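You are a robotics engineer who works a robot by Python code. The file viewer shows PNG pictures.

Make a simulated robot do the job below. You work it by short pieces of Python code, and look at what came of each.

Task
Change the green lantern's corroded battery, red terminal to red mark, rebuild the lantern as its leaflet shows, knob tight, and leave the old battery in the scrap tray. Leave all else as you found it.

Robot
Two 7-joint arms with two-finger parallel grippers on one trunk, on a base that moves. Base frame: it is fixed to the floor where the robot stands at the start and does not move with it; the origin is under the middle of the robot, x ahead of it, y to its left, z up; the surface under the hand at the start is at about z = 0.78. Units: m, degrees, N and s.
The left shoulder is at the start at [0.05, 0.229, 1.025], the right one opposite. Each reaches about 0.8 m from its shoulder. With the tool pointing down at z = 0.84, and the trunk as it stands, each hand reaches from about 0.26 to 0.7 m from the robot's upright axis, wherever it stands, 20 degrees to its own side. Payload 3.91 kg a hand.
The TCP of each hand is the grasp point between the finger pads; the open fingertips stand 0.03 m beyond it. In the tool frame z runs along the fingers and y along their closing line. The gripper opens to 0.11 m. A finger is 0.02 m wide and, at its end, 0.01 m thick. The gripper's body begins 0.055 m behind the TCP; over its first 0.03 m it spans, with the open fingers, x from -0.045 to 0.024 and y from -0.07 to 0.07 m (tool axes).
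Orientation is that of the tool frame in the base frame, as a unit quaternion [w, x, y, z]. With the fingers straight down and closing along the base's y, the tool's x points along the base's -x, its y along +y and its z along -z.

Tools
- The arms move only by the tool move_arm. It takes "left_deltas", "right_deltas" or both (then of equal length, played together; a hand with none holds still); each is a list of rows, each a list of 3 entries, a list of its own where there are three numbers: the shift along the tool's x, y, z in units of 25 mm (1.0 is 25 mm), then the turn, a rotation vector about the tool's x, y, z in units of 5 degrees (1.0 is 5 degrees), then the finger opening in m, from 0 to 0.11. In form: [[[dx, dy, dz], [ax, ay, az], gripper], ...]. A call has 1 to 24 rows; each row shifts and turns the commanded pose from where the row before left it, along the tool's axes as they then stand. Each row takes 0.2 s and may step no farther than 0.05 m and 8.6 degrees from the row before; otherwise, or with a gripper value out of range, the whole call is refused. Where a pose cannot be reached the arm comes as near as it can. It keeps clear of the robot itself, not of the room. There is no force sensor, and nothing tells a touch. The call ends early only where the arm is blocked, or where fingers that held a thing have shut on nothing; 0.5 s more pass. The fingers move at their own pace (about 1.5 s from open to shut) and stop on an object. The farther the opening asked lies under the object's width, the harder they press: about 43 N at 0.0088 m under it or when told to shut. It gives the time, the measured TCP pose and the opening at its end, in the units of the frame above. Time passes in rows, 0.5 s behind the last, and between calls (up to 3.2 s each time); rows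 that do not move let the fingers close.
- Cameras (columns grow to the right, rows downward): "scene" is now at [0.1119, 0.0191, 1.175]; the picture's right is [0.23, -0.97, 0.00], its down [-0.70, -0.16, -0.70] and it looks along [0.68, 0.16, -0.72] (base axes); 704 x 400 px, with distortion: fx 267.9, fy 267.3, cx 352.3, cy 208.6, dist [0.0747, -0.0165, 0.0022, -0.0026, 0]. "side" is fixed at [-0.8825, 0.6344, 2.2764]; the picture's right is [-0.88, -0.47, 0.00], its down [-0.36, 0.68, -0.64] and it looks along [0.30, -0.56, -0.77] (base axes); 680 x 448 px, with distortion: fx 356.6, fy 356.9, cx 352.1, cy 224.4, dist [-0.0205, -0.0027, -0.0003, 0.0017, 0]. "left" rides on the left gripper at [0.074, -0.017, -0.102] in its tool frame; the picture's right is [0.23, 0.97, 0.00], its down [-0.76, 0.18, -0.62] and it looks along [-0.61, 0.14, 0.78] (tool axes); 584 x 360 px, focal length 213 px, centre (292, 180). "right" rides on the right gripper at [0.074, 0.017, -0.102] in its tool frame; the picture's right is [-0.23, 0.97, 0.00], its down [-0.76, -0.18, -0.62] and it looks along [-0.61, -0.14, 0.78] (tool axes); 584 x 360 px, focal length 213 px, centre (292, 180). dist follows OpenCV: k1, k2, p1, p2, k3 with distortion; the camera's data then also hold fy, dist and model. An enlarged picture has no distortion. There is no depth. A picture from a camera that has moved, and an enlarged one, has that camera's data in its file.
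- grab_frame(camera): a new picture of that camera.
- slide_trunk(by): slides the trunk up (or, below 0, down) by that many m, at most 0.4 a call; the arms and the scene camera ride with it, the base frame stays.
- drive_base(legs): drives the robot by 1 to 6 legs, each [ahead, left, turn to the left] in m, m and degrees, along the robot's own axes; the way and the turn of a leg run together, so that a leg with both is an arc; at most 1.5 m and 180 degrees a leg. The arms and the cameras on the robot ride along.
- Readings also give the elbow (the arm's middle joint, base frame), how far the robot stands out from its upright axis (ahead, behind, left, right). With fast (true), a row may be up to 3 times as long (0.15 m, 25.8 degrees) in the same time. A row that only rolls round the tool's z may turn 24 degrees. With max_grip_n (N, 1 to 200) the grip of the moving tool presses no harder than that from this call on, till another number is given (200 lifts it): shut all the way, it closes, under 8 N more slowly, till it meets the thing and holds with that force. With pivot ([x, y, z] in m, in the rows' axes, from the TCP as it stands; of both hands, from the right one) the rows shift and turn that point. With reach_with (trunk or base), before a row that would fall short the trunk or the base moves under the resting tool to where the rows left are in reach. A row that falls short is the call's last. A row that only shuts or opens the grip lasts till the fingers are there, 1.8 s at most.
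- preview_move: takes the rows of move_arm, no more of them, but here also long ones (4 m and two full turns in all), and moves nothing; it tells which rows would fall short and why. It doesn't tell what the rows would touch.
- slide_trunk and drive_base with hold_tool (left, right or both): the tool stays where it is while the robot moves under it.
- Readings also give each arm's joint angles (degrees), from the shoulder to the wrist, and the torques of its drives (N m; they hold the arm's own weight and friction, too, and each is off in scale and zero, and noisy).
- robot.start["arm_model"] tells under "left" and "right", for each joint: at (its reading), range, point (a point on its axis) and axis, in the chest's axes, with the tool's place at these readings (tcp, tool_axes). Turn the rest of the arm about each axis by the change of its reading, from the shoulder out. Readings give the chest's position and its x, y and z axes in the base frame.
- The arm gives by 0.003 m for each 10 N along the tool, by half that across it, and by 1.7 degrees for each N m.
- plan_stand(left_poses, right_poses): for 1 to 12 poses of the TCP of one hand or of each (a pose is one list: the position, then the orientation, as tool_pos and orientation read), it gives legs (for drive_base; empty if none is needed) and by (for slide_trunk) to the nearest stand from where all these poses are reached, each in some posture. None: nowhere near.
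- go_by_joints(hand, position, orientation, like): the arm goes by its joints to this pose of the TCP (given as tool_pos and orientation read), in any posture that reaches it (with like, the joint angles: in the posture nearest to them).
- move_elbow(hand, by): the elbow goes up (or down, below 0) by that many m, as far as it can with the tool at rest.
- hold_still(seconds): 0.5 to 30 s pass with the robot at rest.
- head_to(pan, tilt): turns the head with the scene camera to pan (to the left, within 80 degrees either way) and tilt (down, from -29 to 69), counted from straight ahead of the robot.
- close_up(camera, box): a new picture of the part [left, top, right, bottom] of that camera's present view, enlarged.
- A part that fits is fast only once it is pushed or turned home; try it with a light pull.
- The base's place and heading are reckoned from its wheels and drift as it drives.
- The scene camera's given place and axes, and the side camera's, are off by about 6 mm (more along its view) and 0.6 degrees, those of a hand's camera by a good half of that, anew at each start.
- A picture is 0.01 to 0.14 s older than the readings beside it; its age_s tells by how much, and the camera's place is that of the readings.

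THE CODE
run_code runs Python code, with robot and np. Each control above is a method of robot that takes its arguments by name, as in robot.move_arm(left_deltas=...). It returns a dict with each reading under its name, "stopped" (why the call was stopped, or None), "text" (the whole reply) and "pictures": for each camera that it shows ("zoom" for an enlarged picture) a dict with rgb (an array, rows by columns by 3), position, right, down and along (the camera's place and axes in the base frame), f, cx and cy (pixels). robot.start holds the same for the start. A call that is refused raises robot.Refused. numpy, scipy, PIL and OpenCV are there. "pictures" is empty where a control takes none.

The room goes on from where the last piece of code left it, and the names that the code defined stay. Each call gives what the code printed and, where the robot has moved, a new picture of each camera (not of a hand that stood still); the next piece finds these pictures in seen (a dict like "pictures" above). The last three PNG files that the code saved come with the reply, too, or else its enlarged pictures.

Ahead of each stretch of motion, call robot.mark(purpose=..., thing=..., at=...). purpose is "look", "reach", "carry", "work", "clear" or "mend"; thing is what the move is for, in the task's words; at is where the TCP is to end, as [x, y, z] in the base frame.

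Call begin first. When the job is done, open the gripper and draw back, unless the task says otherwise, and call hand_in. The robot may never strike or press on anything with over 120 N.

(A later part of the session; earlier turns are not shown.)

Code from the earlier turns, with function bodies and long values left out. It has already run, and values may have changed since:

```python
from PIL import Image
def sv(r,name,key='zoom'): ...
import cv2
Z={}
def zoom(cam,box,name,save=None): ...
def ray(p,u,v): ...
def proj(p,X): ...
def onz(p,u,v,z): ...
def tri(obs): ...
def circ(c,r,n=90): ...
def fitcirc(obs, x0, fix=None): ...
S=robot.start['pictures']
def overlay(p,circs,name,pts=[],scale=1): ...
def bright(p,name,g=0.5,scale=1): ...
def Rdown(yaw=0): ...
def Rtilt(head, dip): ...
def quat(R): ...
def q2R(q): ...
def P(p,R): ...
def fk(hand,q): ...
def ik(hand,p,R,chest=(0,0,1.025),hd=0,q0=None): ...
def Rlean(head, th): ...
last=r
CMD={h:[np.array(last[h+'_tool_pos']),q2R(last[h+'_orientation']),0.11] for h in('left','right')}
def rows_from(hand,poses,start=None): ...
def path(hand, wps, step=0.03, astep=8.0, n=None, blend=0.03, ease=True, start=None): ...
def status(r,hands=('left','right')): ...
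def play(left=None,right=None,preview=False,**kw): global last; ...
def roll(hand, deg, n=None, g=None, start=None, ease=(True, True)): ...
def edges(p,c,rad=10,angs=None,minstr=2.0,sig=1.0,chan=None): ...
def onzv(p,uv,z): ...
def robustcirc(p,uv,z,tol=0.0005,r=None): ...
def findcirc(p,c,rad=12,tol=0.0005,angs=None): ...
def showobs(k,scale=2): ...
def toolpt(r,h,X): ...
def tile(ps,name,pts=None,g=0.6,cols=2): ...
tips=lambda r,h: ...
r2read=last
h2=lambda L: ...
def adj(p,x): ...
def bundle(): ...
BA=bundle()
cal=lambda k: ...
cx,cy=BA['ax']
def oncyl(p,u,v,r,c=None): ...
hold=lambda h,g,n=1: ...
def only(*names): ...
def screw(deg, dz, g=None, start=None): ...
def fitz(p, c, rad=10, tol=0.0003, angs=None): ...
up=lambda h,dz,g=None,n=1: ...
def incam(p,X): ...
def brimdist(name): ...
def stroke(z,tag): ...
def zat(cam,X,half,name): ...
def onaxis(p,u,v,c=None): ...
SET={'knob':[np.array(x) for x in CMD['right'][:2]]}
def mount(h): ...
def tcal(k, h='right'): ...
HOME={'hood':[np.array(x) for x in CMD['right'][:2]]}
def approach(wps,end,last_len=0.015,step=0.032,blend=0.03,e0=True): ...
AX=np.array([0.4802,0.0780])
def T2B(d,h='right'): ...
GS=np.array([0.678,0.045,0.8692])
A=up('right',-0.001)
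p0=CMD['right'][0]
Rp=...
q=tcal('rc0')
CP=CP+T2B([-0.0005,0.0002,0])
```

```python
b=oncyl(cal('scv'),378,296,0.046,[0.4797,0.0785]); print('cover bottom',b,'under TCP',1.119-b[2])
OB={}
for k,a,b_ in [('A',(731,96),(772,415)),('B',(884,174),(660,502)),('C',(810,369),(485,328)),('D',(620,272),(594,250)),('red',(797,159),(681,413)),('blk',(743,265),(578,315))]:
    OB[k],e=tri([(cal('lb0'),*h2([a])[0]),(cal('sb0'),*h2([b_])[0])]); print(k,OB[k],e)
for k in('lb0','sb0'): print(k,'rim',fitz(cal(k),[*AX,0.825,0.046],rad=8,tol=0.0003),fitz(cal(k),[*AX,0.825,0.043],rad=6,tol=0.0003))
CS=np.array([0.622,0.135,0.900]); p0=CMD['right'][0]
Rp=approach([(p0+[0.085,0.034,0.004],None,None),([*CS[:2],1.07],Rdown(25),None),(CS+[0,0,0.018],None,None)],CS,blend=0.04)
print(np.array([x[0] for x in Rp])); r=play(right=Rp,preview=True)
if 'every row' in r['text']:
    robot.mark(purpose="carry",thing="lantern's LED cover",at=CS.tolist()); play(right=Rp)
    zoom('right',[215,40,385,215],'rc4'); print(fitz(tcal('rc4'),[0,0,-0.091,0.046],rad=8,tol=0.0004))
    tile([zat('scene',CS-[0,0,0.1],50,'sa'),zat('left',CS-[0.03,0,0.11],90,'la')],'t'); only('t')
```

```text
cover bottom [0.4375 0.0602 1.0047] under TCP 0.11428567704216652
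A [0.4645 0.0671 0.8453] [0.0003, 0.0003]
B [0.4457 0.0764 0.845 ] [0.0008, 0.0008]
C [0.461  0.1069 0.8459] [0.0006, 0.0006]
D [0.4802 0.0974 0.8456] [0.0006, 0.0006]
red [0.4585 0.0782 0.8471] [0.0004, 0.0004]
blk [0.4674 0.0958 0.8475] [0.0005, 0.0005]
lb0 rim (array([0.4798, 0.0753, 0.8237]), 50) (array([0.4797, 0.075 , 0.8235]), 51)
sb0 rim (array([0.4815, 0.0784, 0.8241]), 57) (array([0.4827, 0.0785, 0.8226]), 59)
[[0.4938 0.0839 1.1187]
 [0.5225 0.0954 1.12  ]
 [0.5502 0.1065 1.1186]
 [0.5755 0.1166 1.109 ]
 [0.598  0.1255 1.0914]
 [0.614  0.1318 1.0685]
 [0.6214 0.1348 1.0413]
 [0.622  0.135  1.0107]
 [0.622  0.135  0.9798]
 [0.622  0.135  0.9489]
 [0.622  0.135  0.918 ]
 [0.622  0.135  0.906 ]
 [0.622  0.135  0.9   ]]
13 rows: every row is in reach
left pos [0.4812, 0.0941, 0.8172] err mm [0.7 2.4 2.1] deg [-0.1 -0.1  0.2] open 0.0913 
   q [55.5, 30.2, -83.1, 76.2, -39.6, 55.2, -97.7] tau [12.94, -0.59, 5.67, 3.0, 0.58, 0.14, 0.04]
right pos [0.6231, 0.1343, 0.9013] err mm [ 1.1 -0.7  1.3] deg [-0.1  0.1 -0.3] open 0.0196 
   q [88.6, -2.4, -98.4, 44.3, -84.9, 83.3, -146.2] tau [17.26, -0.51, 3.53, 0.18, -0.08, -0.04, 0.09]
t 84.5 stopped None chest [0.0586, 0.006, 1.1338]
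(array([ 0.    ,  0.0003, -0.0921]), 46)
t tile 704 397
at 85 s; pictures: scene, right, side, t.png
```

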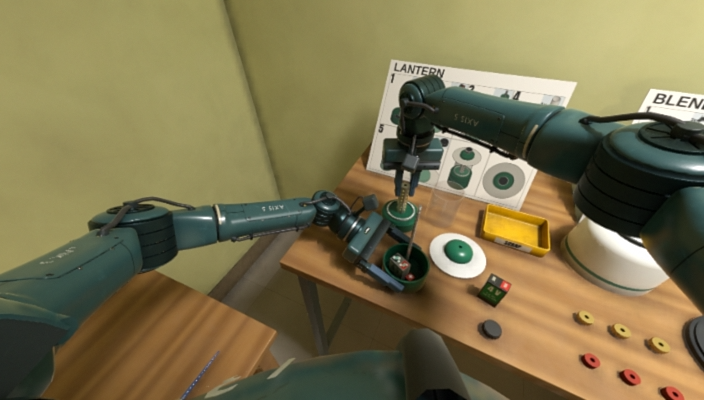

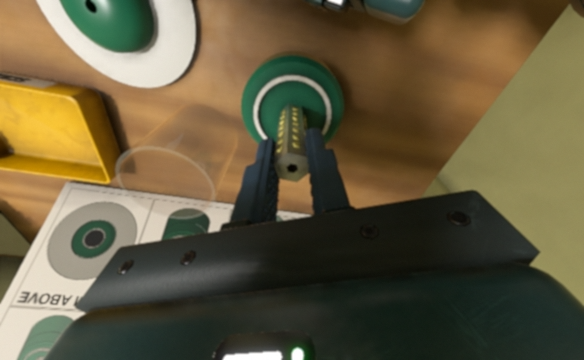

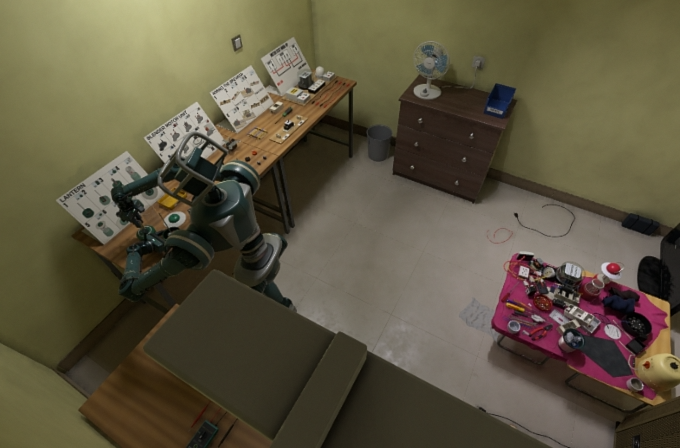

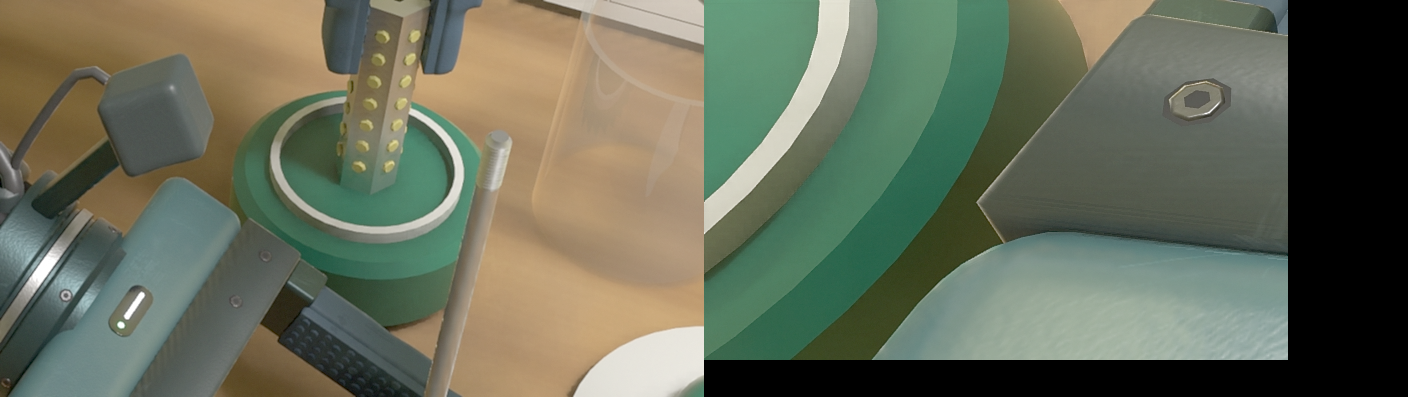

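```python
def intool(p,pos,R):
    q=dict(p); q['position']=R.T@(np.array(p['position'])-pos)
    for a in('right','down','along'): q[a]=R.T@np.array(p[a])
    return q
def onx(p,u,v,x): o,d=ray(p,u,v); return o+d*(x-o[0])/d[0]
f=dict(seen['right']); f.update(mount('right')); f=adj(f,BA['camr'])
for uv in[(118,247),(473,191),(76,308),(537,252),(125,267),(458,218)]: print(uv,onx(f,*uv,0.024),onz(f,*uv,-0.055))
Lpos=np.array(last['left_tool_pos']); LR=q2R(last['left_orientation'])
def boxpts(b,n=9):
    (x0,x1),(y0,y1),(z0,z1)=b; out=[]; t=np.linspace(0,1,n)
    for y in(y0,y1):
        for z in(z0,z1): out+=[[x0+(x1-x0)*s,y,z] for s in t]
    for x in(x0,x1):
        for z in(z0,z1): out+=[[x,y0+(y1-y0)*s,z] for s in np.linspace(0,1,2*n)]
        for y in(y0,y1): out+=[[x,y,z0+(z1-z0)*s] for s in t]
    return np.array(out)
def dots(p,X,name,scale=2,g=0.6):
    im=cv2.resize((255*(p['rgb']/255.)**g).astype(np.uint8),None,fx=scale,fy=scale,interpolation=cv2.INTER_CUBIC)
    for u,v in (proj(p,X)+0.5)*scale-0.5:
        if abs(u)<5000 and abs(v)<5000: cv2.circle(im,(int(round(u)),int(round(v))),1,(255,0,255),-1)
    Image.fromarray(im).save(name+'.png')
def campts(h,n=5):
    m=mount(h); B=np.stack([m['right'],m['down'],m['along']],1); return m['position']+boxpts([(-0.0125,0.0125),(-0.0125,0.0125),(-0.024,0.001)],n)@B.T
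body=lambda h:np.vstack([boxpts([(-0.045,0.024),(-0.07,0.07),(-0.085,-0.055)]),campts(h)])
dots(cal('sg'),Lpos+body('left')@LR.T,'t1')
dots(cal('rc1'),Lpos+body('left')@LR.T,'t2')
zoom('scene',[360,90,480,210],'shand'); dots(cal('s5'),np.array(r2read['right_tool_pos'])+body('right')@q2R(r2read['right_orientation']).T,'t3'); only('t1','t2','t3')
```

```text
(118, 247) [ 0.024  -0.0538 -0.0547] [ 0.0243 -0.0533 -0.055 ]
(473, 191) [ 0.024   0.0538 -0.0551] [ 0.0239  0.0539 -0.055 ]
(76, 308) [ 0.024  -0.0527 -0.0734] [-0.0128 -0.1082 -0.055 ]
(537, 252) [ 0.024   0.0542 -0.0729] [-0.0113  0.0827 -0.055 ]
(125, 267) [ 0.024  -0.0452 -0.0629] [ 0.0131 -0.0598 -0.055 ]
(458, 218) [ 0.024   0.046  -0.0627] [ 0.0135  0.0526 -0.055 ]
at 85 s; pictures: t1.png, t2.png, t3.png
```

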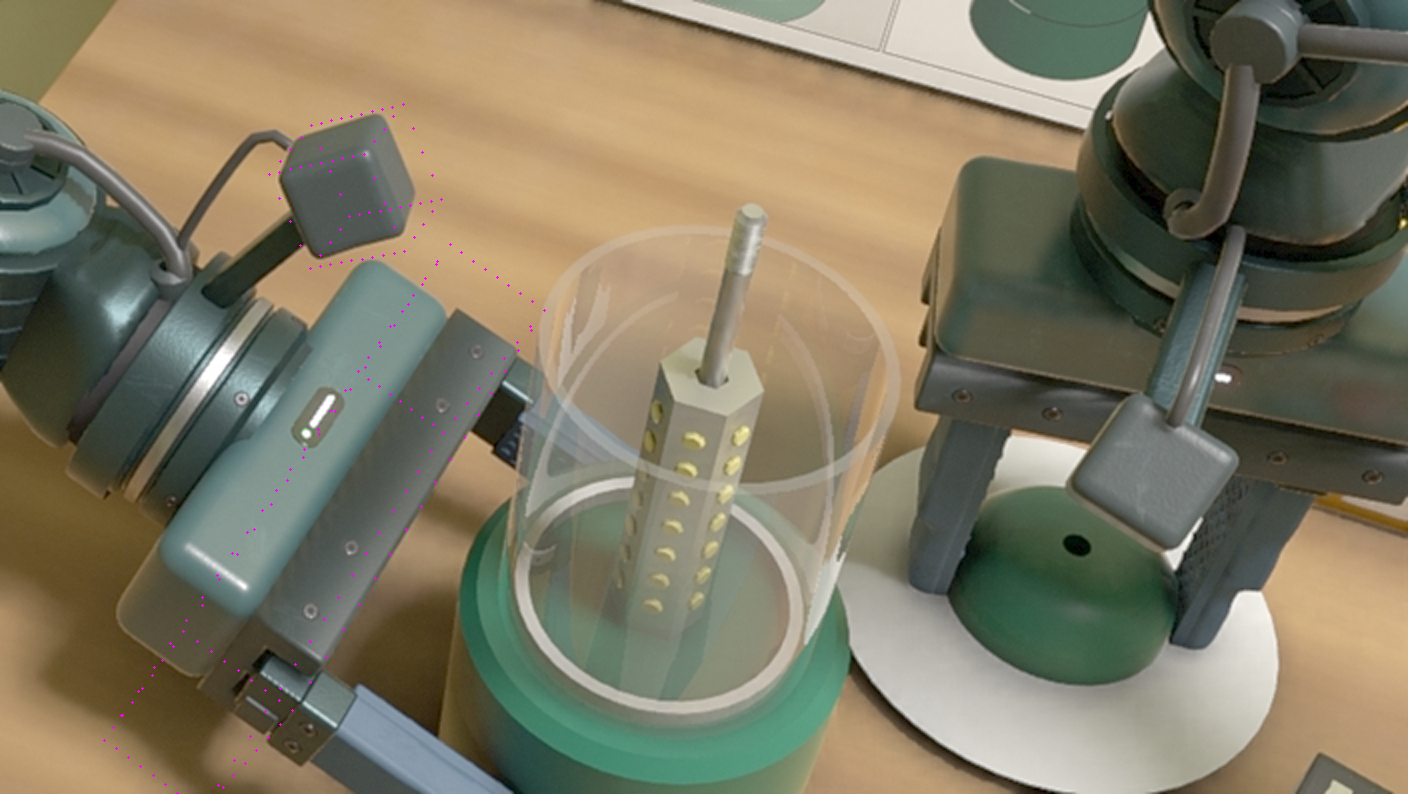

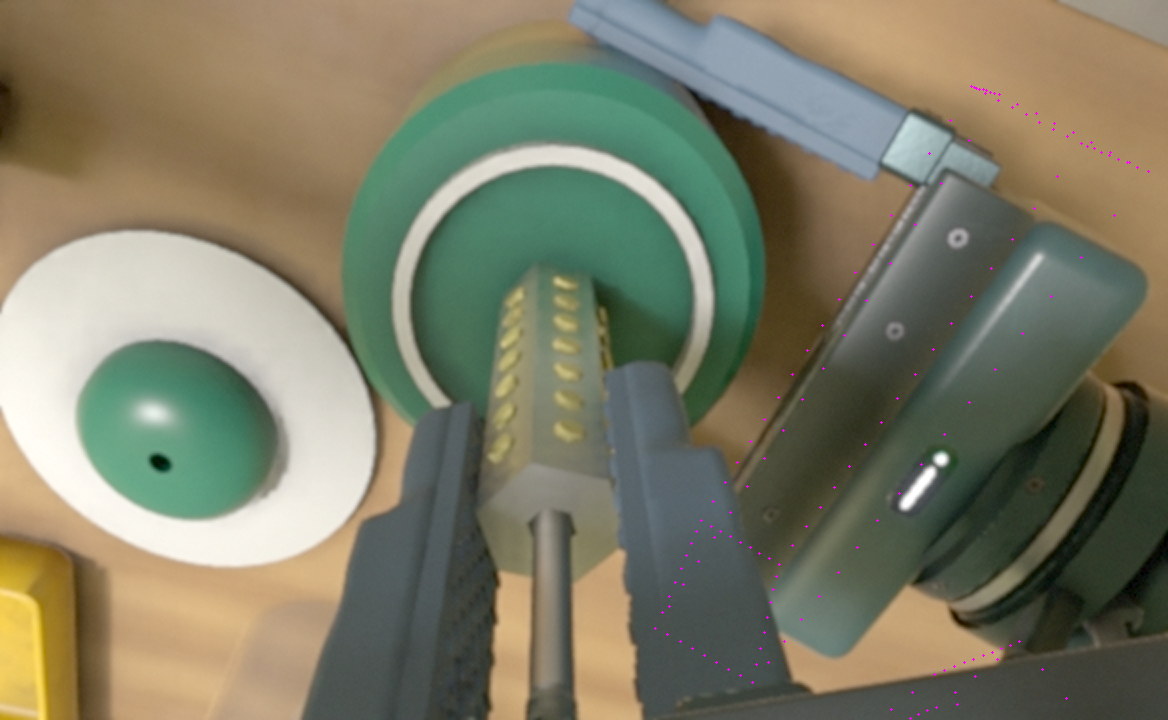

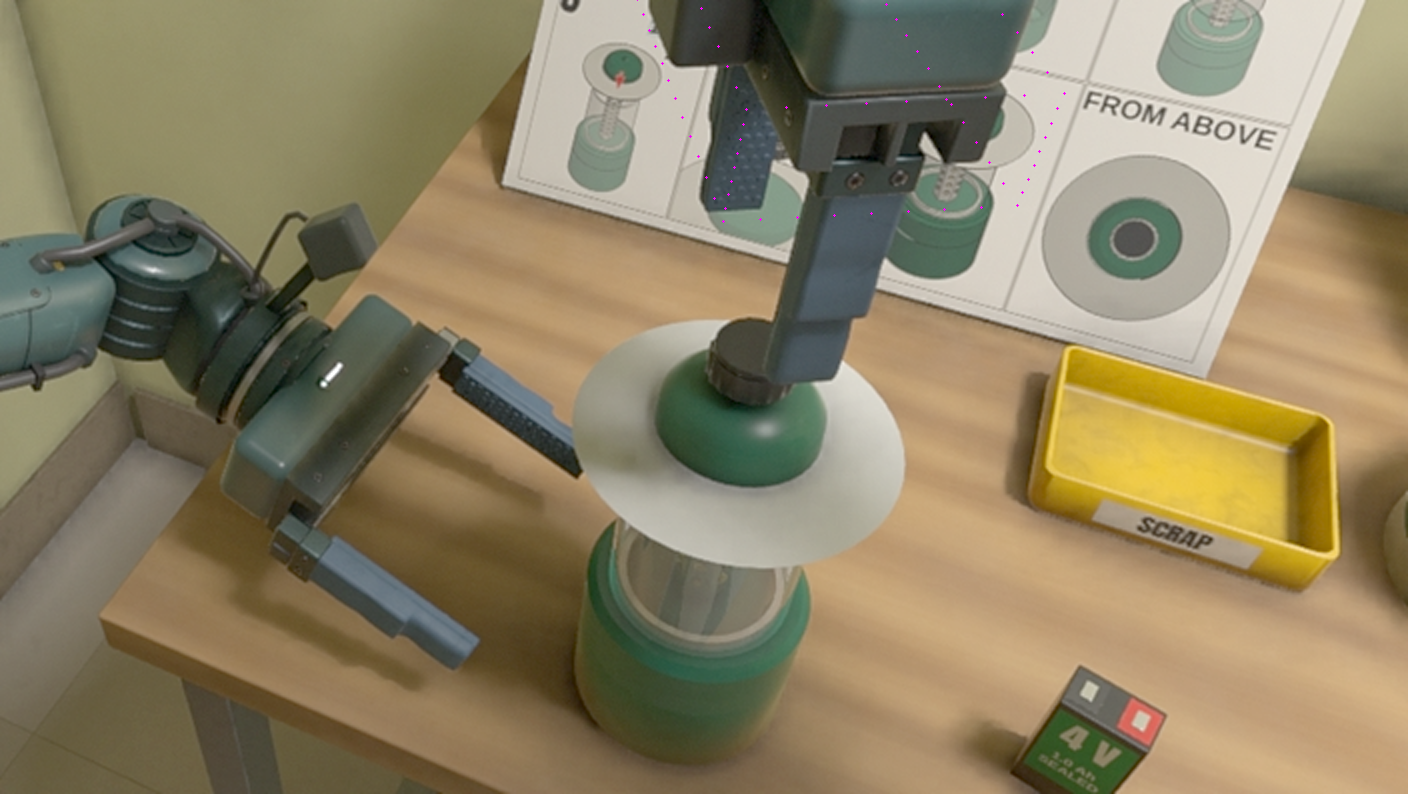

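```python
from scipy.spatial import cKDTree
def surf(b,s=0.004):
    g=[np.linspace(a,c,max(2,int(abs(c-a)/s)+1)) for a,c in b]; X=np.stack(np.meshgrid(*g,indexing='ij'),-1); m=np.ones(X.shape[:3],bool); m[1:-1,1:-1,1:-1]=False; return X[m]
def cyl(r,z0,z1,s=0.004): return np.vstack([circ([0,0,z],r,max(8,int(2*np.pi*r/s))) for z in np.arange(z0,z1+1e-9,s)])
def hand(h,op):
    m=mount(h); B=np.stack([m['right'],m['down'],m['along']],1)
    return dict(body=surf([(-.025,.025),(-.055,.055),(-.101,-.055)]),box=surf([(-.045,-.024),(-.027,.027),(-.11,-.056)]),wrist=cyl(0.038,-0.22,-0.10),
      cam=np.vstack([m['position']+surf([(-.0125,.0125),(-.0125,.0125),(-.024,.001)])@B.T,surf([(0.03,0.085),(m['position'][1]-.006,m['position'][1]+.006),(-.14,-.108)])]),
      fing=np.vstack([surf([(-.011,.011),(s*op/2,s*(op/2+t)),zz]) for s in(1,-1) for t,zz in((.015,(-.055,.005)),(.011,(.005,.03)))]))
def obstacles():
    O={'L'+k:Lpos+v@LR.T for k,v in hand('left',0.092).items()}
    O['rod']=cyl(0.0025,0.80,0.985,0.002)+[*AX,0]; O['cup']=np.vstack([cyl(r,0.785,0.825,0.002) for r in(0.043,0.046)])+[*AX,0]
    return {k:cKDTree(v) for k,v in O.items()}
OBST=obstacles()
def clear(p,R,op,extra={}):
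    out=[]
    for k,v in hand('right',op).items():
        X=p+v@R.T
        for o,t in {**OBST,**extra}.items(): out.append((round(float(t.query(X,distance_upper_bound=0.08)[0].min())*1000,1),k,o))
    return sorted(out)[:4]
OBc=np.mean([OB[k] for k in 'ABCD'],0); v=(OB['C']+OB['D']-OB['A']-OB['B']); yawO=np.degrees(np.arctan2(v[1],v[0]))-90; v2=OB['blk']-OB['red']; print(OBc,yawO,np.degrees(np.arctan2(v2[1],v2[0]))-90)
chest=np.array(last['chest position'])
for th in(22,26,30,35,40,45):
    R=Rlean(yawO,th); tip=OBc+[0,0,-0.016]+0.004*np.array([np.cos(np.radians(yawO)),np.sin(np.radians(yawO)),0]); p=tip-0.03*R[:,2]
    print(th,p,clear(p,R,0.046),'\n    up',clear(p+[0,0,0.03],R,0.046)[:2],ik('right',p+[0,0,0.06],R,chest,12.1,[85,12,-100,110,-120,98,-50])[:2])
```

```text
[0.4628 0.087  0.8454] -26.998955975646325 -27.02867906301347
22 [0.4564 0.0902 0.8573] [(0.7, 'fing', 'cup'), (4.0, 'box', 'rod'), (9.1, 'fing', 'Lbody'), (13.9, 'fing', 'Lfing')] 
    up [(4.0, 'box', 'rod'), (17.2, 'fing', 'Lbody')] (array([  86.,    9.,  -94.,  104., -111.,  102.,  -47.]), 0.0)
26 [0.4547 0.0911 0.8564] [(0.7, 'fing', 'cup'), (8.0, 'fing', 'Lbody'), (10.5, 'box', 'rod'), (13.8, 'fing', 'Lfing')] 
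    up [(10.5, 'box', 'rod'), (17.0, 'fing', 'Lbody')] (array([  87.,    7.,  -95.,  104., -113.,  104.,  -45.]), 0.0)
30 [0.453  0.0919 0.8554] [(1.2, 'fing', 'cup'), (6.9, 'fing', 'Lbody'), (13.7, 'fing', 'Lfing'), (17.2, 'box', 'rod')] 
    up [(16.8, 'fing', 'Lbody'), (17.2, 'box', 'rod')] (array([  87.,    5.,  -97.,  104., -115.,  106.,  -43.]), 0.0)
35 [0.4511 0.0929 0.854 ] [(1.1, 'fing', 'cup'), (5.2, 'fing', 'Lbody'), (13.8, 'fing', 'Lfing'), (16.0, 'body', 'Lbody')] 
    up [(16.3, 'fing', 'Lbody'), (21.5, 'fing', 'rod')] (array([  89.,    2., -101.,  104., -116.,  107.,  -40.]), 0.0)
40 [0.4492 0.0939 0.8524] [(0.8, 'fing', 'cup'), (3.7, 'fing', 'Lbody'), (11.4, 'body', 'Lbody'), (13.3, 'fing', 'Lfing')] 
    up [(15.0, 'fing', 'Lbody'), (21.7, 'fing', 'rod')] (array([  92.,   -1., -105.,  104., -115.,  107.,  -37.]), 0.0)
45 [0.4475 0.0948 0.8507] [(0.9, 'fing', 'cup'), (1.7, 'fing', 'Lbody'), (9.4, 'body', 'Lbody'), (12.8, 'fing', 'Lfing')] 
    up [(13.1, 'fing', 'Lbody'), (21.9, 'fing', 'rod')] (array([  95.,   -5., -110.,  103., -114.,  107.,  -33.]), 0.0)
at 85 s; pictures: none, as the robot has not moved
```

```python
play(right=up('right',-0.0055,n=2))
zoom('right',[215,40,385,215],'rc5'); print(fitz(tcal('rc5'),[0,0,-0.091,0.046],rad=8,tol=0.0004)); only()
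TH=28
def bgrasp(c,yaw):
    R=Rlean(yaw,TH); tip=np.array(c)+[0,0,-0.0125]+0.003*np.array([np.cos(np.radians(yaw)),np.sin(np.radians(yaw)),0]); return tip-0.03*R[:,2],R
OP,OR=bgrasp(OBc+[0,0.0015,0],yawO)
def chk(Rp,extra={},q=None):
    q=last['right_joint angles'] if q is None else q
    for p,R,g in Rp:
        q,e,_=ik('right',p,R,chest,12.1,q); print(p,g,clear(p,R,max(g,0.034),extra)[:2],q,e)
p0=CMD['right'][0]; st=[p0,CMD['right'][1],0.047]
Rp=path('right',[(p0+[0,0,0.06],None,None),([0.56,0.13,1.04],Rdown(-5),None),([0.43,0.108,1.04],Rlean(yawO,4),None),([0.425,0.108,0.94],Rlean(yawO,22),None),(OP-0.028*OR[:,2],OR,None)],start=st,blend=0.04,step=0.033)
chk(Rp); r=play(right=Rp+[(OP,OR,0.047)],preview=True)
```

```text
left pos [0.4812, 0.0941, 0.8172] err mm [0.7 2.4 2.1] deg [-0.1 -0.1  0.3] open 0.0913 
   q [55.5, 30.1, -83.1, 76.2, -39.6, 55.2, -97.7] tau [13.11, -0.94, 5.44, 2.7, 0.55, 0.13, 0.04]
right pos [0.6223, 0.1359, 0.8944] err mm [ 0.3  0.9 -0.1] deg [-0.   0.1 -0.3] open 0.0196 
   q [88.1, -2.7, -98.5, 43.8, -85.1, 82.8, -146.3] tau [16.85, -0.59, 3.48, 0.09, -0.08, -0.01, 0.1]
t 85.2 stopped None chest [0.0586, 0.006, 1.1337]
(array([ 0.    ,  0.0003, -0.092 ]), 46)
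[0.622  0.135  0.9103] 0.047 [(55.9, 'fing', 'Lbody'), (58.5, 'body', 'Lcam')] [  90.   -2.  -98.   44.  -85.   84. -146.] 0.0
[0.6208 0.1349 0.9383] 0.047 [(64.1, 'fing', 'Lbody'), (72.0, 'body', 'Lcam')] [  92.   -2.  -97.   46.  -84.   87. -146.] 0.0
[0.6124 0.1342 0.9638] 0.047 [(68.1, 'fing', 'Lcam'), (76.2, 'fing', 'Lbody')] [  95.   -1.  -96.   49.  -83.   89. -139.] 0.0
[0.5966 0.133  0.9895] 0.047 [(58.0, 'fing', 'Lcam'), (inf, 'body', 'Lbody')] [  98.    2.  -95.   55.  -81.   91. -127.] 0.0
[0.5805 0.1316 1.0116] 0.047 [(57.4, 'fing', 'Lcam'), (inf, 'body', 'Lbody')] [ 100.    3.  -94.   60.  -79.   92. -116.] 0.0
[0.5605 0.1294 1.0294] 0.047 [(61.4, 'fing', 'Lcam'), (69.3, 'fing', 'rod')] [ 102.    5.  -93.   66.  -78.   93. -104.] 0.0
[0.5363 0.1259 1.0386] 0.047 [(47.7, 'fing', 'rod'), (63.6, 'fing', 'Lcam')] [104.   7. -93.  73. -77.  93. -93.] 0.0
[0.5072 0.1211 1.04  ] 0.047 [(28.6, 'fing', 'rod'), (60.0, 'fing', 'Lcam')] [105.   9. -93.  81. -76.  92. -82.] 0.0
[0.4761 0.1158 1.04  ] 0.047 [(26.7, 'fing', 'rod'), (62.3, 'fing', 'Lcam')] [107.  10. -93.  89. -76.  91. -70.] 0.0
[0.4485 0.1112 1.0361] 0.047 [(36.2, 'fing', 'rod'), (66.7, 'fing', 'Lcam')] [108.  11. -93.  96. -75.  90. -59.] 0.0
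[0.4324 0.1086 1.02  ] 0.047 [(44.0, 'fing', 'rod'), (63.6, 'fing', 'Lcam')] [108.  10. -95. 100. -78.  89. -52.] 0.0
[0.4276 0.108  0.9919] 0.047 [(45.6, 'fing', 'rod'), (52.1, 'fing', 'Lcam')] [108.   7. -99. 103. -83.  88. -47.] 0.0
[0.4267 0.1077 0.9582] 0.047 [(40.0, 'fing', 'Lcam'), (44.2, 'fing', 'rod')] [ 107.    4. -104.  104.  -89.   87.  -42.] 0.0
[0.4296 0.1057 0.9274] 0.047 [(35.5, 'fing', 'Lbody'), (38.0, 'box', 'rod')] [ 105.    1. -109.  104.  -94.   86.  -38.] 0.0
[0.4369 0.1018 0.8992] 0.047 [(11.9, 'fing', 'Lbody'), (30.1, 'fing', 'Lfing')] [ 103.   -1. -113.  104.  -99.   85.  -36.] 0.0
[0.4412 0.0994 0.8842] 0.047 [(9.4, 'fing', 'Lbody'), (23.9, 'fing', 'Lfing')] [ 102.   -2. -115.  103. -101.   85.  -35.] 0.0
17 rows: every row is in reach
at 85 s; pictures: scene, right, side, 211_zoom.png
```

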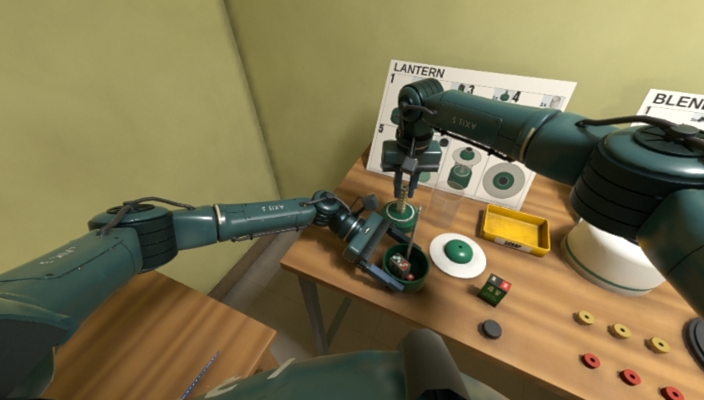

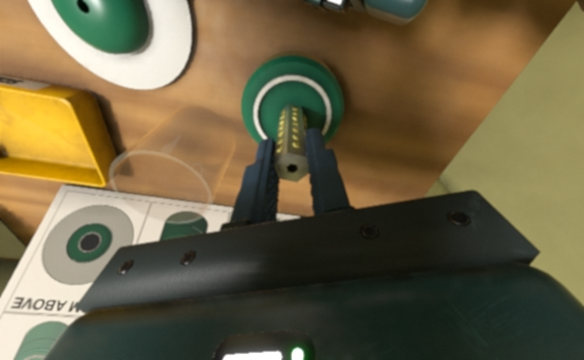

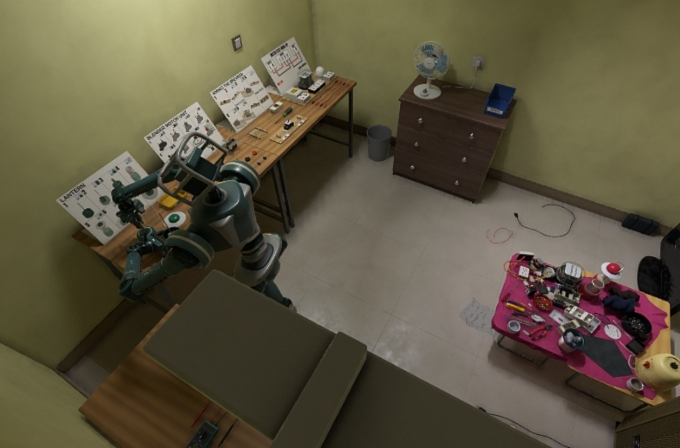

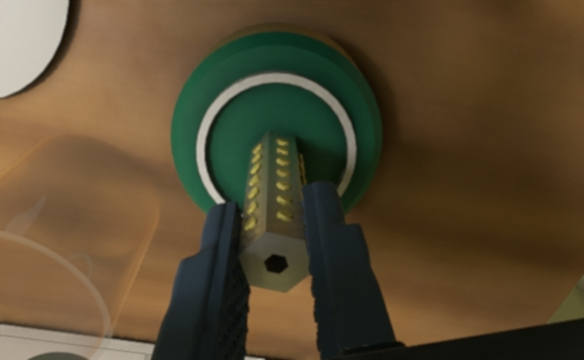

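```python
robot.mark(purpose="clear",thing="lantern's LED cover",at=CMD['right'][0].tolist())
A=up('right',-0.0005); play(right=A+[(A[0][0],A[0][1],0.047)]); SET['cover']=[np.array(x) for x in CMD['right'][:2]]
zoom('right',[215,40,385,215],'rc6'); print(fitz(tcal('rc6'),[0,0,-0.091,0.046],rad=8,tol=0.0004))
p0=CMD['right'][0]; hO=np.array([np.cos(np.radians(yawO)),np.sin(np.radians(yawO)),0]); preO=OP-0.004*hO+[0,0,0.024]
Rp=path('right',[(p0+[0,0,0.06],None,None),([0.56,0.125,1.042],Rdown(-5),None),([0.432,0.10,1.042],Rlean(yawO,4),None),([0.432,0.097,0.94],Rlean(yawO,23),None),(preO,OR,None)],blend=0.04,step=0.033)
print([clear(p,R,g)[0] for p,R,g in Rp[5:]])
robot.mark(purpose="reach",thing="corroded battery",at=OP.tolist()); play(right=Rp)
zoom('left',[270,30,470,200],'lb1'); zat('right',OBc,90,'rb1'); zat('scene',OBc,70,'sb1')
bright(Z['lb1'],'t1',0.6,2); bright(Z['rb1'],'t2',0.6,2); only('t1','t2','sb1')
```

```text
left pos [0.4812, 0.0941, 0.8172] err mm [0.7 2.4 2.1] deg [-0.1 -0.1  0.2] open 0.0913 
   q [55.5, 30.1, -83.1, 76.1, -39.6, 55.2, -97.7] tau [12.5, -0.55, 5.83, 2.69, 0.67, 0.21, -0.01]
right pos [0.6223, 0.1359, 0.8944] err mm [0.3 0.9 0.4] deg [-0.   0.1 -0.3] open 0.0467 
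   q [88.1, -2.7, -98.5, 43.8, -85.1, 82.8, -146.3] tau [16.84, -0.37, 2.8, 0.64, 0.01, 0.06, 0.05]
t 86.1 stopped None chest [0.0585, 0.006, 1.1338]
(array([-0.    ,  0.0004, -0.0932]), 44)
[(63.2, 'fing', 'Lcam'), (47.2, 'fing', 'rod'), (28.9, 'fing', 'rod'), (28.6, 'fing', 'rod'), (36.2, 'fing', 'rod'), (40.5, 'fing', 'rod'), (37.6, 'fing', 'rod'), (34.1, 'fing', 'rod'), (29.1, 'box', 'rod'), (15.9, 'fing', 'Lbody'), (12.7, 'fing', 'Lbody')]
left pos [0.4812, 0.0941, 0.8172] err mm [0.7 2.4 2.1] deg [-0.1 -0.1  0.2] open 0.0913 
   q [55.5, 30.1, -83.1, 76.2, -39.6, 55.2, -97.7] tau [12.43, -0.86, 5.65, 2.36, 0.76, 0.3, -0.01]
right pos [0.4493, 0.0953, 0.8841] err mm [-0.1  0.   0.7] deg [-0.2 -0.1 -0.5] open 0.0467 
   q [99.9, -0.4, -114.3, 102.4, -102.8, 86.5, -36.4] tau [12.53, 1.57, 4.18, 0.22, -0.31, 0.34, 0.01]
t 89.8 stopped None chest [0.0585, 0.0059, 1.1338]
at 90 s; pictures: scene, right, side, sb1.png, t1.png, t2.png
```

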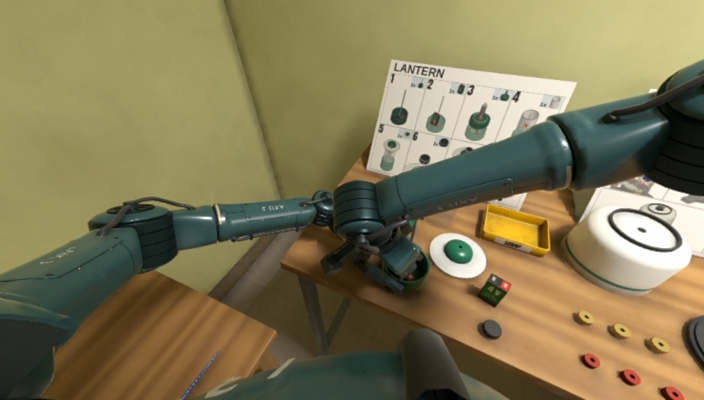

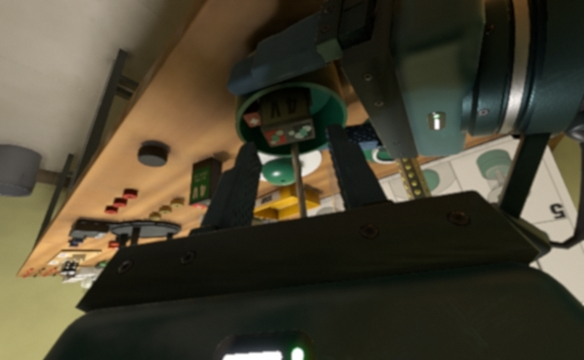

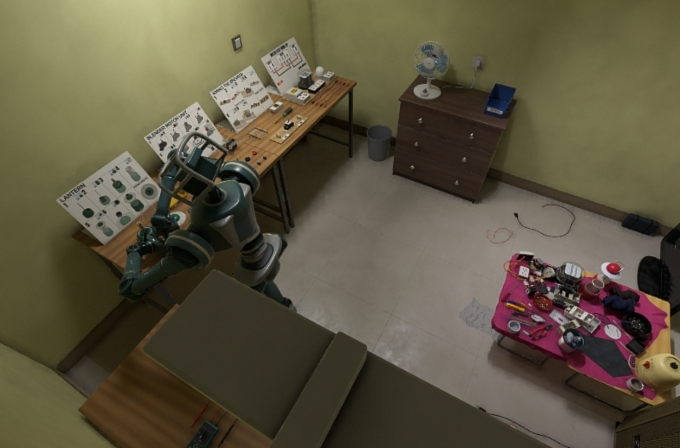

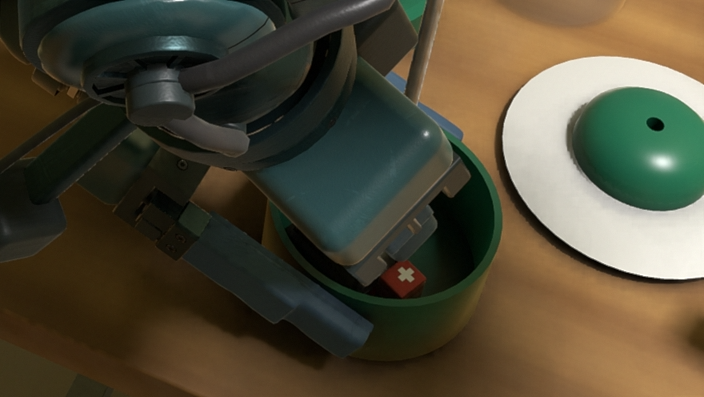

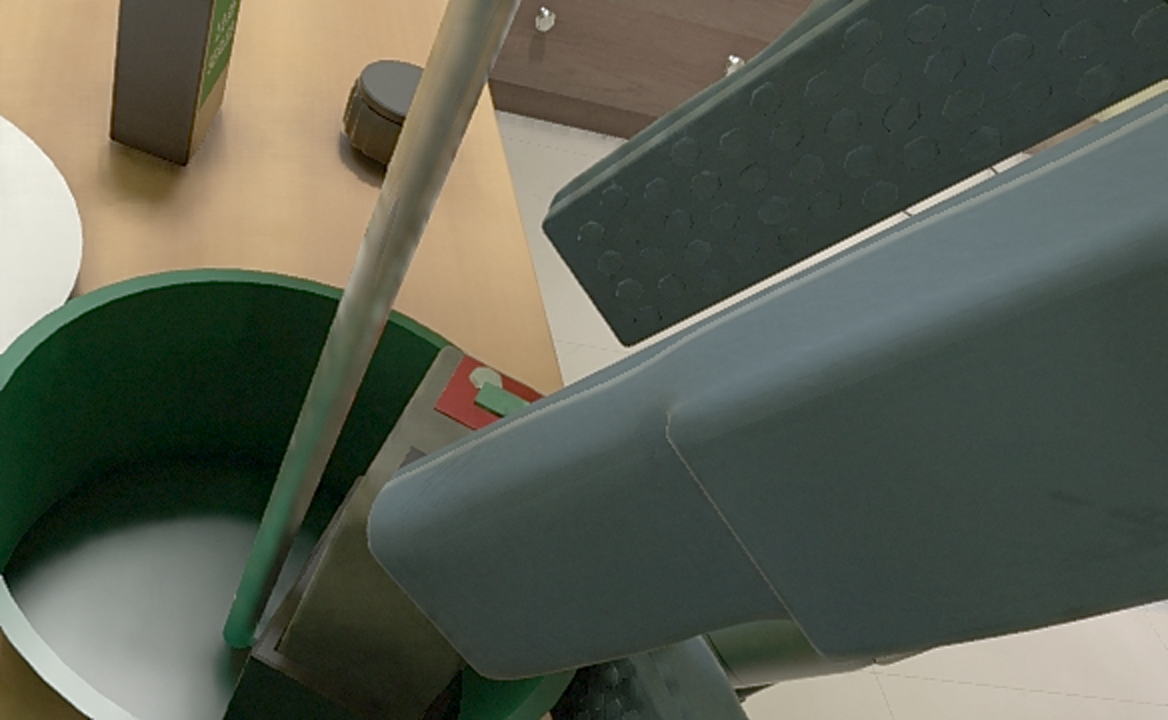

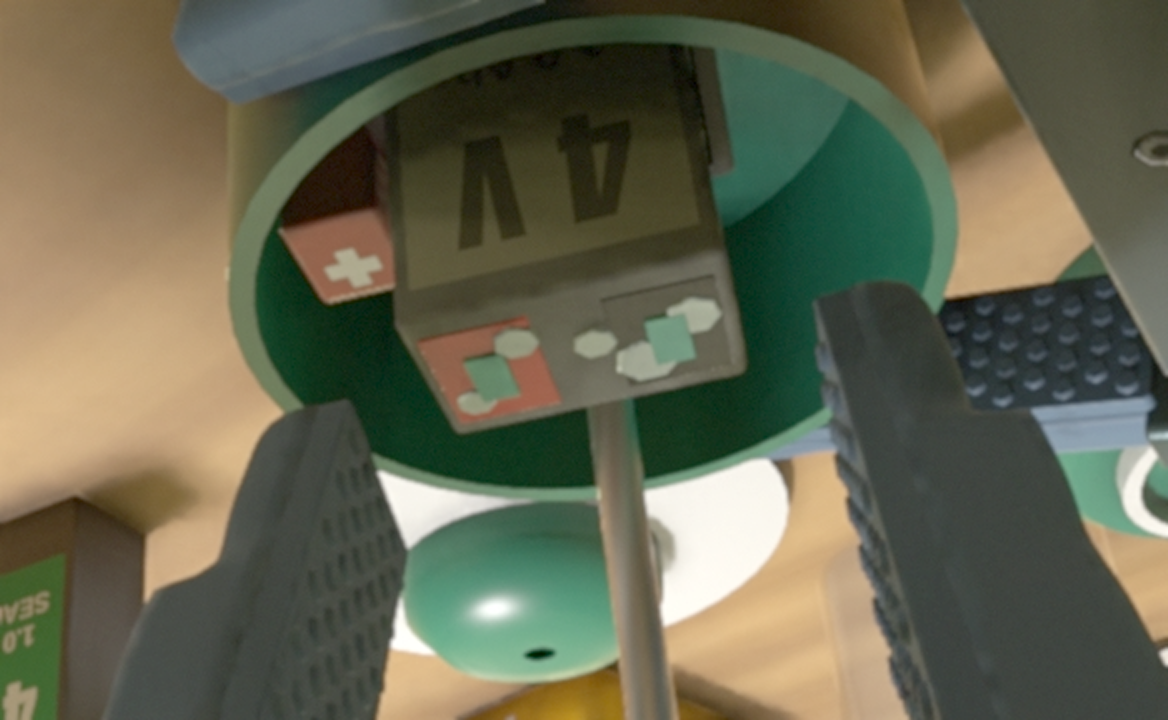

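```python
def ccal(k,h='right',pose=None):
    # hand picture placed by the commanded pose
    p,R=(pose or CMD[h])[:2]; q=dict(Z[k]); m=mount(h); q.update({a:R@m[a] for a in('right','down','along')}); q['position']=p+R@m['position']; return adj(q,BA['cam'+h[0]])
q=ccal('rb1'); O2={}
for k,uv,uvs in [('A',(460,434),(772,415)),('B',(396,325),(660,502)),('C',(722,257),(485,328)),('D',(747,371),(594,250)),('red',(491,379),(681,413)),('blk',(670,340),(578,315))]:
    O2[k]=onz(q,*h2([uv])[0],OB[k][2]-0.001); print(k,O2[k],O2[k]-OB[k],tri([(q,*h2([uv])[0]),(cal('sb0'),*h2([uvs])[0])]))
c2=np.mean([O2[k] for k in 'ABCD'],0); lat=(c2-OP)@OR[:,1]; v=(O2['C']+O2['D']-O2['A']-O2['B']); print('lateral',lat,'yaw',np.degrees(np.arctan2(v[1],v[0]))-90)
print('rim',fitz(q,[*AX,0.824,0.046],rad=10,tol=0.0003))
```

```text
A [0.4646 0.0676 0.8443] [ 0.      0.0005 -0.001 ] (array([0.465 , 0.0673, 0.844 ]), [0.0001, 0.0001])
B [0.4454 0.077  0.844 ] [-0.0002  0.0005 -0.001 ] (array([0.4455, 0.077 , 0.8441]), [0.0001, 0.0001])
C [0.4608 0.1076 0.8449] [-0.0001  0.0008 -0.001 ] (array([0.4614, 0.1074, 0.8445]), [0.0001, 0.0001])
D [0.4795 0.0985 0.8446] [-0.0007  0.001  -0.001 ] (array([0.4808, 0.0979, 0.8437]), [0.0002, 0.0002])
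red [0.4574 0.0791 0.8461] [-0.001   0.0008 -0.001 ] (array([0.4587, 0.0785, 0.8454]), [0.0004, 0.0004])
blk [0.466  0.0971 0.8465] [-0.0014  0.0013 -0.001 ] (array([0.4681, 0.0962, 0.8452]), [0.0004, 0.0004])
lateral -0.0008085095376946412 yaw -26.2381835693781
rim (array([0.4811, 0.0781, 0.8237]), 42)
at 90 s; pictures: none, as the robot has not moved
```

```python
yawO=-26.3
OP,OR=bgrasp([0.4632,0.0875,0.8445],yawO)
A=path('right',[(OP,OR,None)],n=3); play(right=A+[(OP,OR,0.0)],max_grip_n=45)
HOME['bat']=[np.array(x) for x in CMD['right'][:2]]; HOMEread=last
zoom('right',[215,85,375,205],'rb2'); zoom('left',[270,60,470,230],'lb2')
if 0.03<last['right_opening']<0.038:
    robot.mark(purpose="work",thing="corroded battery",at=(OP+[0,0,0.03]).tolist())
    play(right=up('right',0.030,n=5))
    zoom('right',[215,85,375,205],'rb3'); zoom('left',[270,60,470,230],'lb3')
    tile([Z[k] for k in('rb2','rb3','lb2','lb3')],'t',g=0.5); only('t')
```

```text
left pos [0.4813, 0.0942, 0.8172] err mm [0.8 2.5 2.1] deg [-0.1 -0.1  0.2] open 0.0913 
   q [55.5, 30.1, -83.1, 76.1, -39.6, 55.2, -97.7] tau [12.5, -0.45, 5.51, 2.82, 0.69, 0.16, -0.06]
right pos [0.4549, 0.0918, 0.8593] err mm [ 1.6 -0.6  0.8] deg [-0.2 -0.1 -0.7] open 0.0341 
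   q [97.3, -0.6, -116.9, 101.0, -105.7, 84.4, -36.4] tau [12.47, 0.12, 4.47, -0.56, -0.53, 0.17, 0.04]
t 91.4 stopped None chest [0.0585, 0.0059, 1.1337]
left pos [0.4813, 0.0942, 0.8172] err mm [0.8 2.5 2.1] deg [-0.1 -0.1  0.2] open 0.0913 
   q [55.5, 30.1, -83.1, 76.2, -39.6, 55.2, -97.7] tau [12.15, -0.59, 5.7, 2.67, 0.74, 0.14, -0.03]
right pos [0.4538, 0.0917, 0.8898] err mm [ 0.5 -0.7  1.3] deg [-0.1  0.1 -0.6] open 0.0341 
   q [100.6, 0.6, -113.9, 102.8, -102.7, 86.4, -37.7] tau [12.96, 1.87, 4.65, -0.04, -0.32, 0.5, 0.02]
t 92.8 stopped None chest [0.0586, 0.006, 1.1337]
t tile 584 360
at 93 s; pictures: scene, right, side, t.png
```

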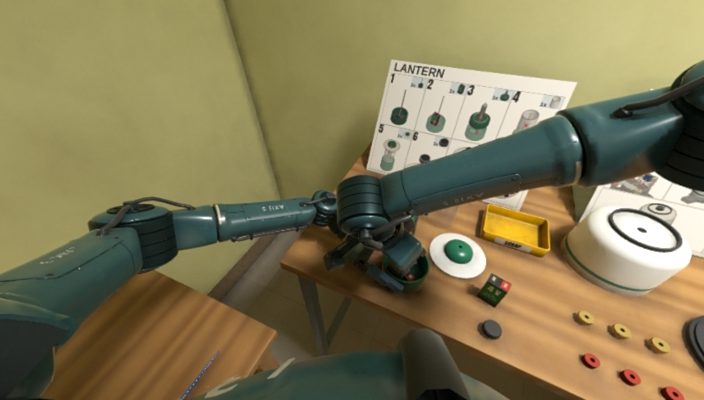

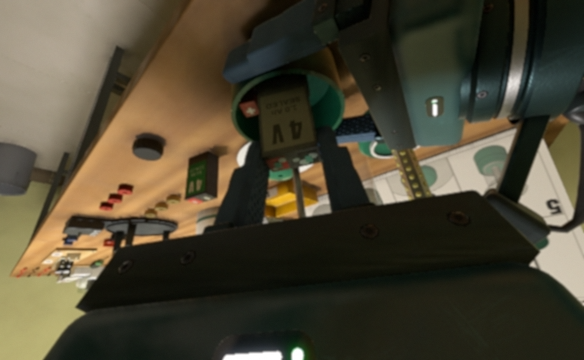

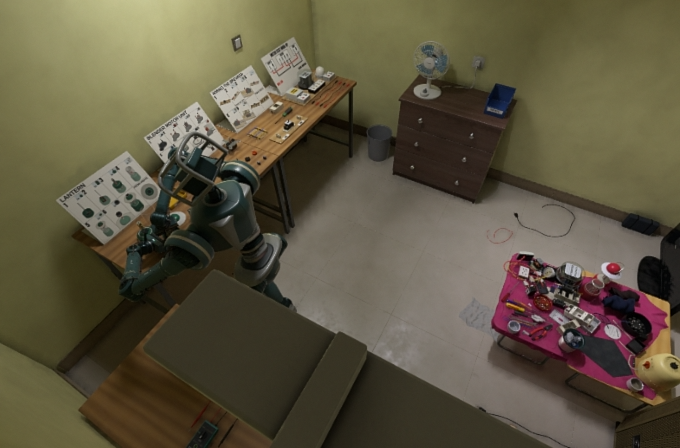

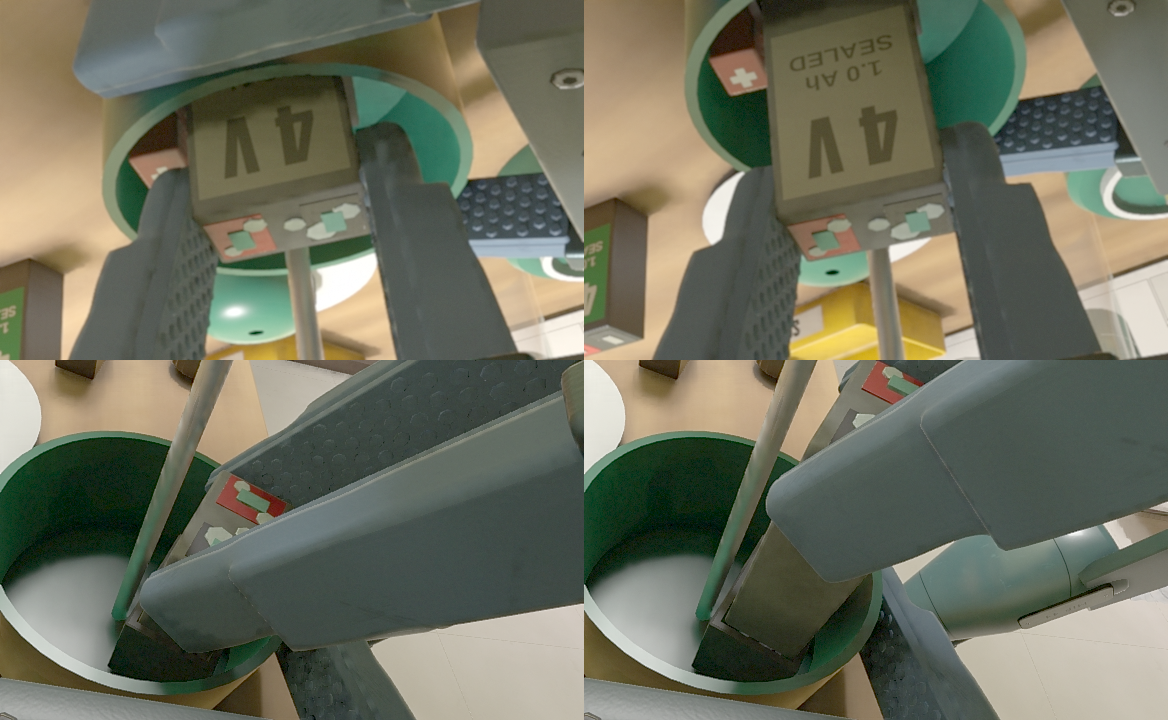

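```python
zoom('scene',[470,195,560,262],'stray'); zoom('left',[265,160,375,230],'lpk0')
T=[tri([(adj(seen['scene'],BA['cams']),*a),(adj(S['scene'],BA['cams']),*b)]) for a,b in [((486,205),(437,142)),((548,220),(492,146)),((550,251),(497,169)),((481,233),(435,164))]]; print(T)
T=np.array([onz(adj(seen['scene'],BA['cams']),*a,0.805) for a in [(486,205),(548,220),(550,251),(481,233)]]); print(T,T.mean(0))
tc=T.mean(0); TP,TR=bgrasp([tc[0],tc[1],0.8445],-5); TP[2]=0.8585
p0=CMD['right'][0]
Rp=approach([(p0+[0,0,0.04],None,None),([0.425,0.04,0.945],Rlean(-18,TH),None),([0.46,-0.04,0.95],Rlean(-10,TH),None),([TP[0],TP[1],0.945],TR,None),(TP+[0,0,0.018],None,None)],TP,step=0.03,blend=0.04)
chk(Rp); r=play(right=Rp,preview=True); only('stray','lpk0')
```

```text
[(array([ 0.7459, -0.0534,  0.8022]), [0.0022, 0.0022]), (array([ 0.7471, -0.1831,  0.8069]), [0.0006, 0.0006]), (array([ 0.644 , -0.18  ,  0.8132]), [0.0002, 0.0002]), (array([ 0.6347, -0.0496,  0.8127]), [0.0009, 0.0009])]
[[ 0.7419 -0.0505  0.805 ]
 [ 0.7492 -0.1834  0.805 ]
 [ 0.6523 -0.1841  0.805 ]
 [ 0.6421 -0.0503  0.805 ]] [ 0.6964 -0.1171  0.805 ]
[0.4533 0.0924 0.9027] 0.0 [(14.7, 'box', 'rod'), (15.0, 'fing', 'rod')] [ 102.    1. -113.  104. -101.   87.  -39.] 0.0
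[0.4505 0.0873 0.9239] 0.0 [(11.7, 'fing', 'rod'), (18.2, 'box', 'rod')] [ 105.    3. -111.  106.  -99.   88.  -39.] 0.0
[0.4392 0.0663 0.9367] 0.0 [(7.5, 'fing', 'rod'), (29.2, 'box', 'rod')] [ 107.    7. -110.  113. -100.   88.  -40.] 0.0
[0.4327 0.0437 0.9424] 0.0 [(19.9, 'fing', 'rod'), (39.4, 'box', 'rod')] [ 109.   11. -110.  120. -101.   87.  -41.] 0.0
[0.4358 0.0178 0.9461] 0.0 [(38.4, 'fing', 'rod'), (38.6, 'body', 'rod')] [ 110.   17. -112.  125. -103.   86.  -44.] 0.0
[ 0.4468 -0.0092  0.9481] 0.0 [(45.8, 'body', 'rod'), (58.0, 'fing', 'rod')] [ 111.   23. -114.  129. -106.   84.  -49.] 0.0
[ 0.4621 -0.0308  0.9491] 0.0 [(57.7, 'body', 'rod'), (75.8, 'fing', 'rod')] [ 113.   29. -116.  130. -108.   82.  -55.] 0.0
[ 0.4829 -0.0464  0.9494] 0.0 [(66.1, 'body', 'rod'), (inf, 'body', 'Lbody')] [ 113.   33. -118.  129. -110.   79.  -61.] 0.0
[ 0.5088 -0.0565  0.9489] 0.0 [(71.0, 'body', 'rod'), (inf, 'body', 'Lbody')] [ 113.   36. -119.  126. -110.   77.  -67.] 0.0
[ 0.5356 -0.0655  0.9483] 0.0 [(inf, 'body', 'Lbody'), (inf, 'body', 'Lbox')] [ 113.   38. -120.  122. -111.   74.  -73.] 0.0
[ 0.5624 -0.0746  0.9477] 0.0 [(inf, 'body', 'Lbody'), (inf, 'body', 'Lbox')] [ 113.   40. -121.  118. -110.   72.  -79.] 0.0
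[ 0.5893 -0.0837  0.9471] 0.0 [(inf, 'body', 'Lbody'), (inf, 'body', 'Lbox')] [ 112.   41. -121.  113. -110.   69.  -84.] 0.0
[ 0.6161 -0.0927  0.9465] 0.0 [(inf, 'body', 'Lbody'), (inf, 'body', 'Lbox')] [ 112.   41. -121.  108. -109.   67.  -90.] 0.0
[ 0.6429 -0.1018  0.9459] 0.0 [(inf, 'body', 'Lbody'), (inf, 'body', 'Lbox')] [ 111.   41. -121.  102. -107.   65.  -96.] 0.0
[ 0.6677 -0.1101  0.942 ] 0.0 [(inf, 'body', 'Lbody'), (inf, 'body', 'Lbox')] [ 109.   41. -121.   96. -106.   62. -101.] 0.0
[ 0.6819 -0.1149  0.9284] 0.0 [(inf, 'body', 'Lbody'), (inf, 'body', 'Lbox')] [ 107.   40. -121.   93. -106.   60. -104.] 0.0
[ 0.6854 -0.1161  0.9048] 0.0 [(inf, 'body', 'Lbody'), (inf, 'body', 'Lbox')] [ 104.   39. -122.   91. -108.   58. -103.] 0.0
[ 0.6854 -0.1161  0.8765] 0.0 [(inf, 'body', 'Lbody'), (inf, 'body', 'Lbox')] [ 101.   38. -123.   90. -111.   55. -101.] 0.0
[ 0.6854 -0.1161  0.8645] 0.0 [(inf, 'body', 'Lbody'), (inf, 'body', 'Lbox')] [ 100.   38. -123.   89. -112.   54. -100.] 0.0
[ 0.6854 -0.1161  0.8585] 0.0 [(inf, 'body', 'Lbody'), (inf, 'body', 'Lbox')] [  99.   38. -123.   89. -113.   54.  -99.] 0.0
20 rows: every row is in reach
at 93 s; pictures: scene, side, stray.png, lpk0.png
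```

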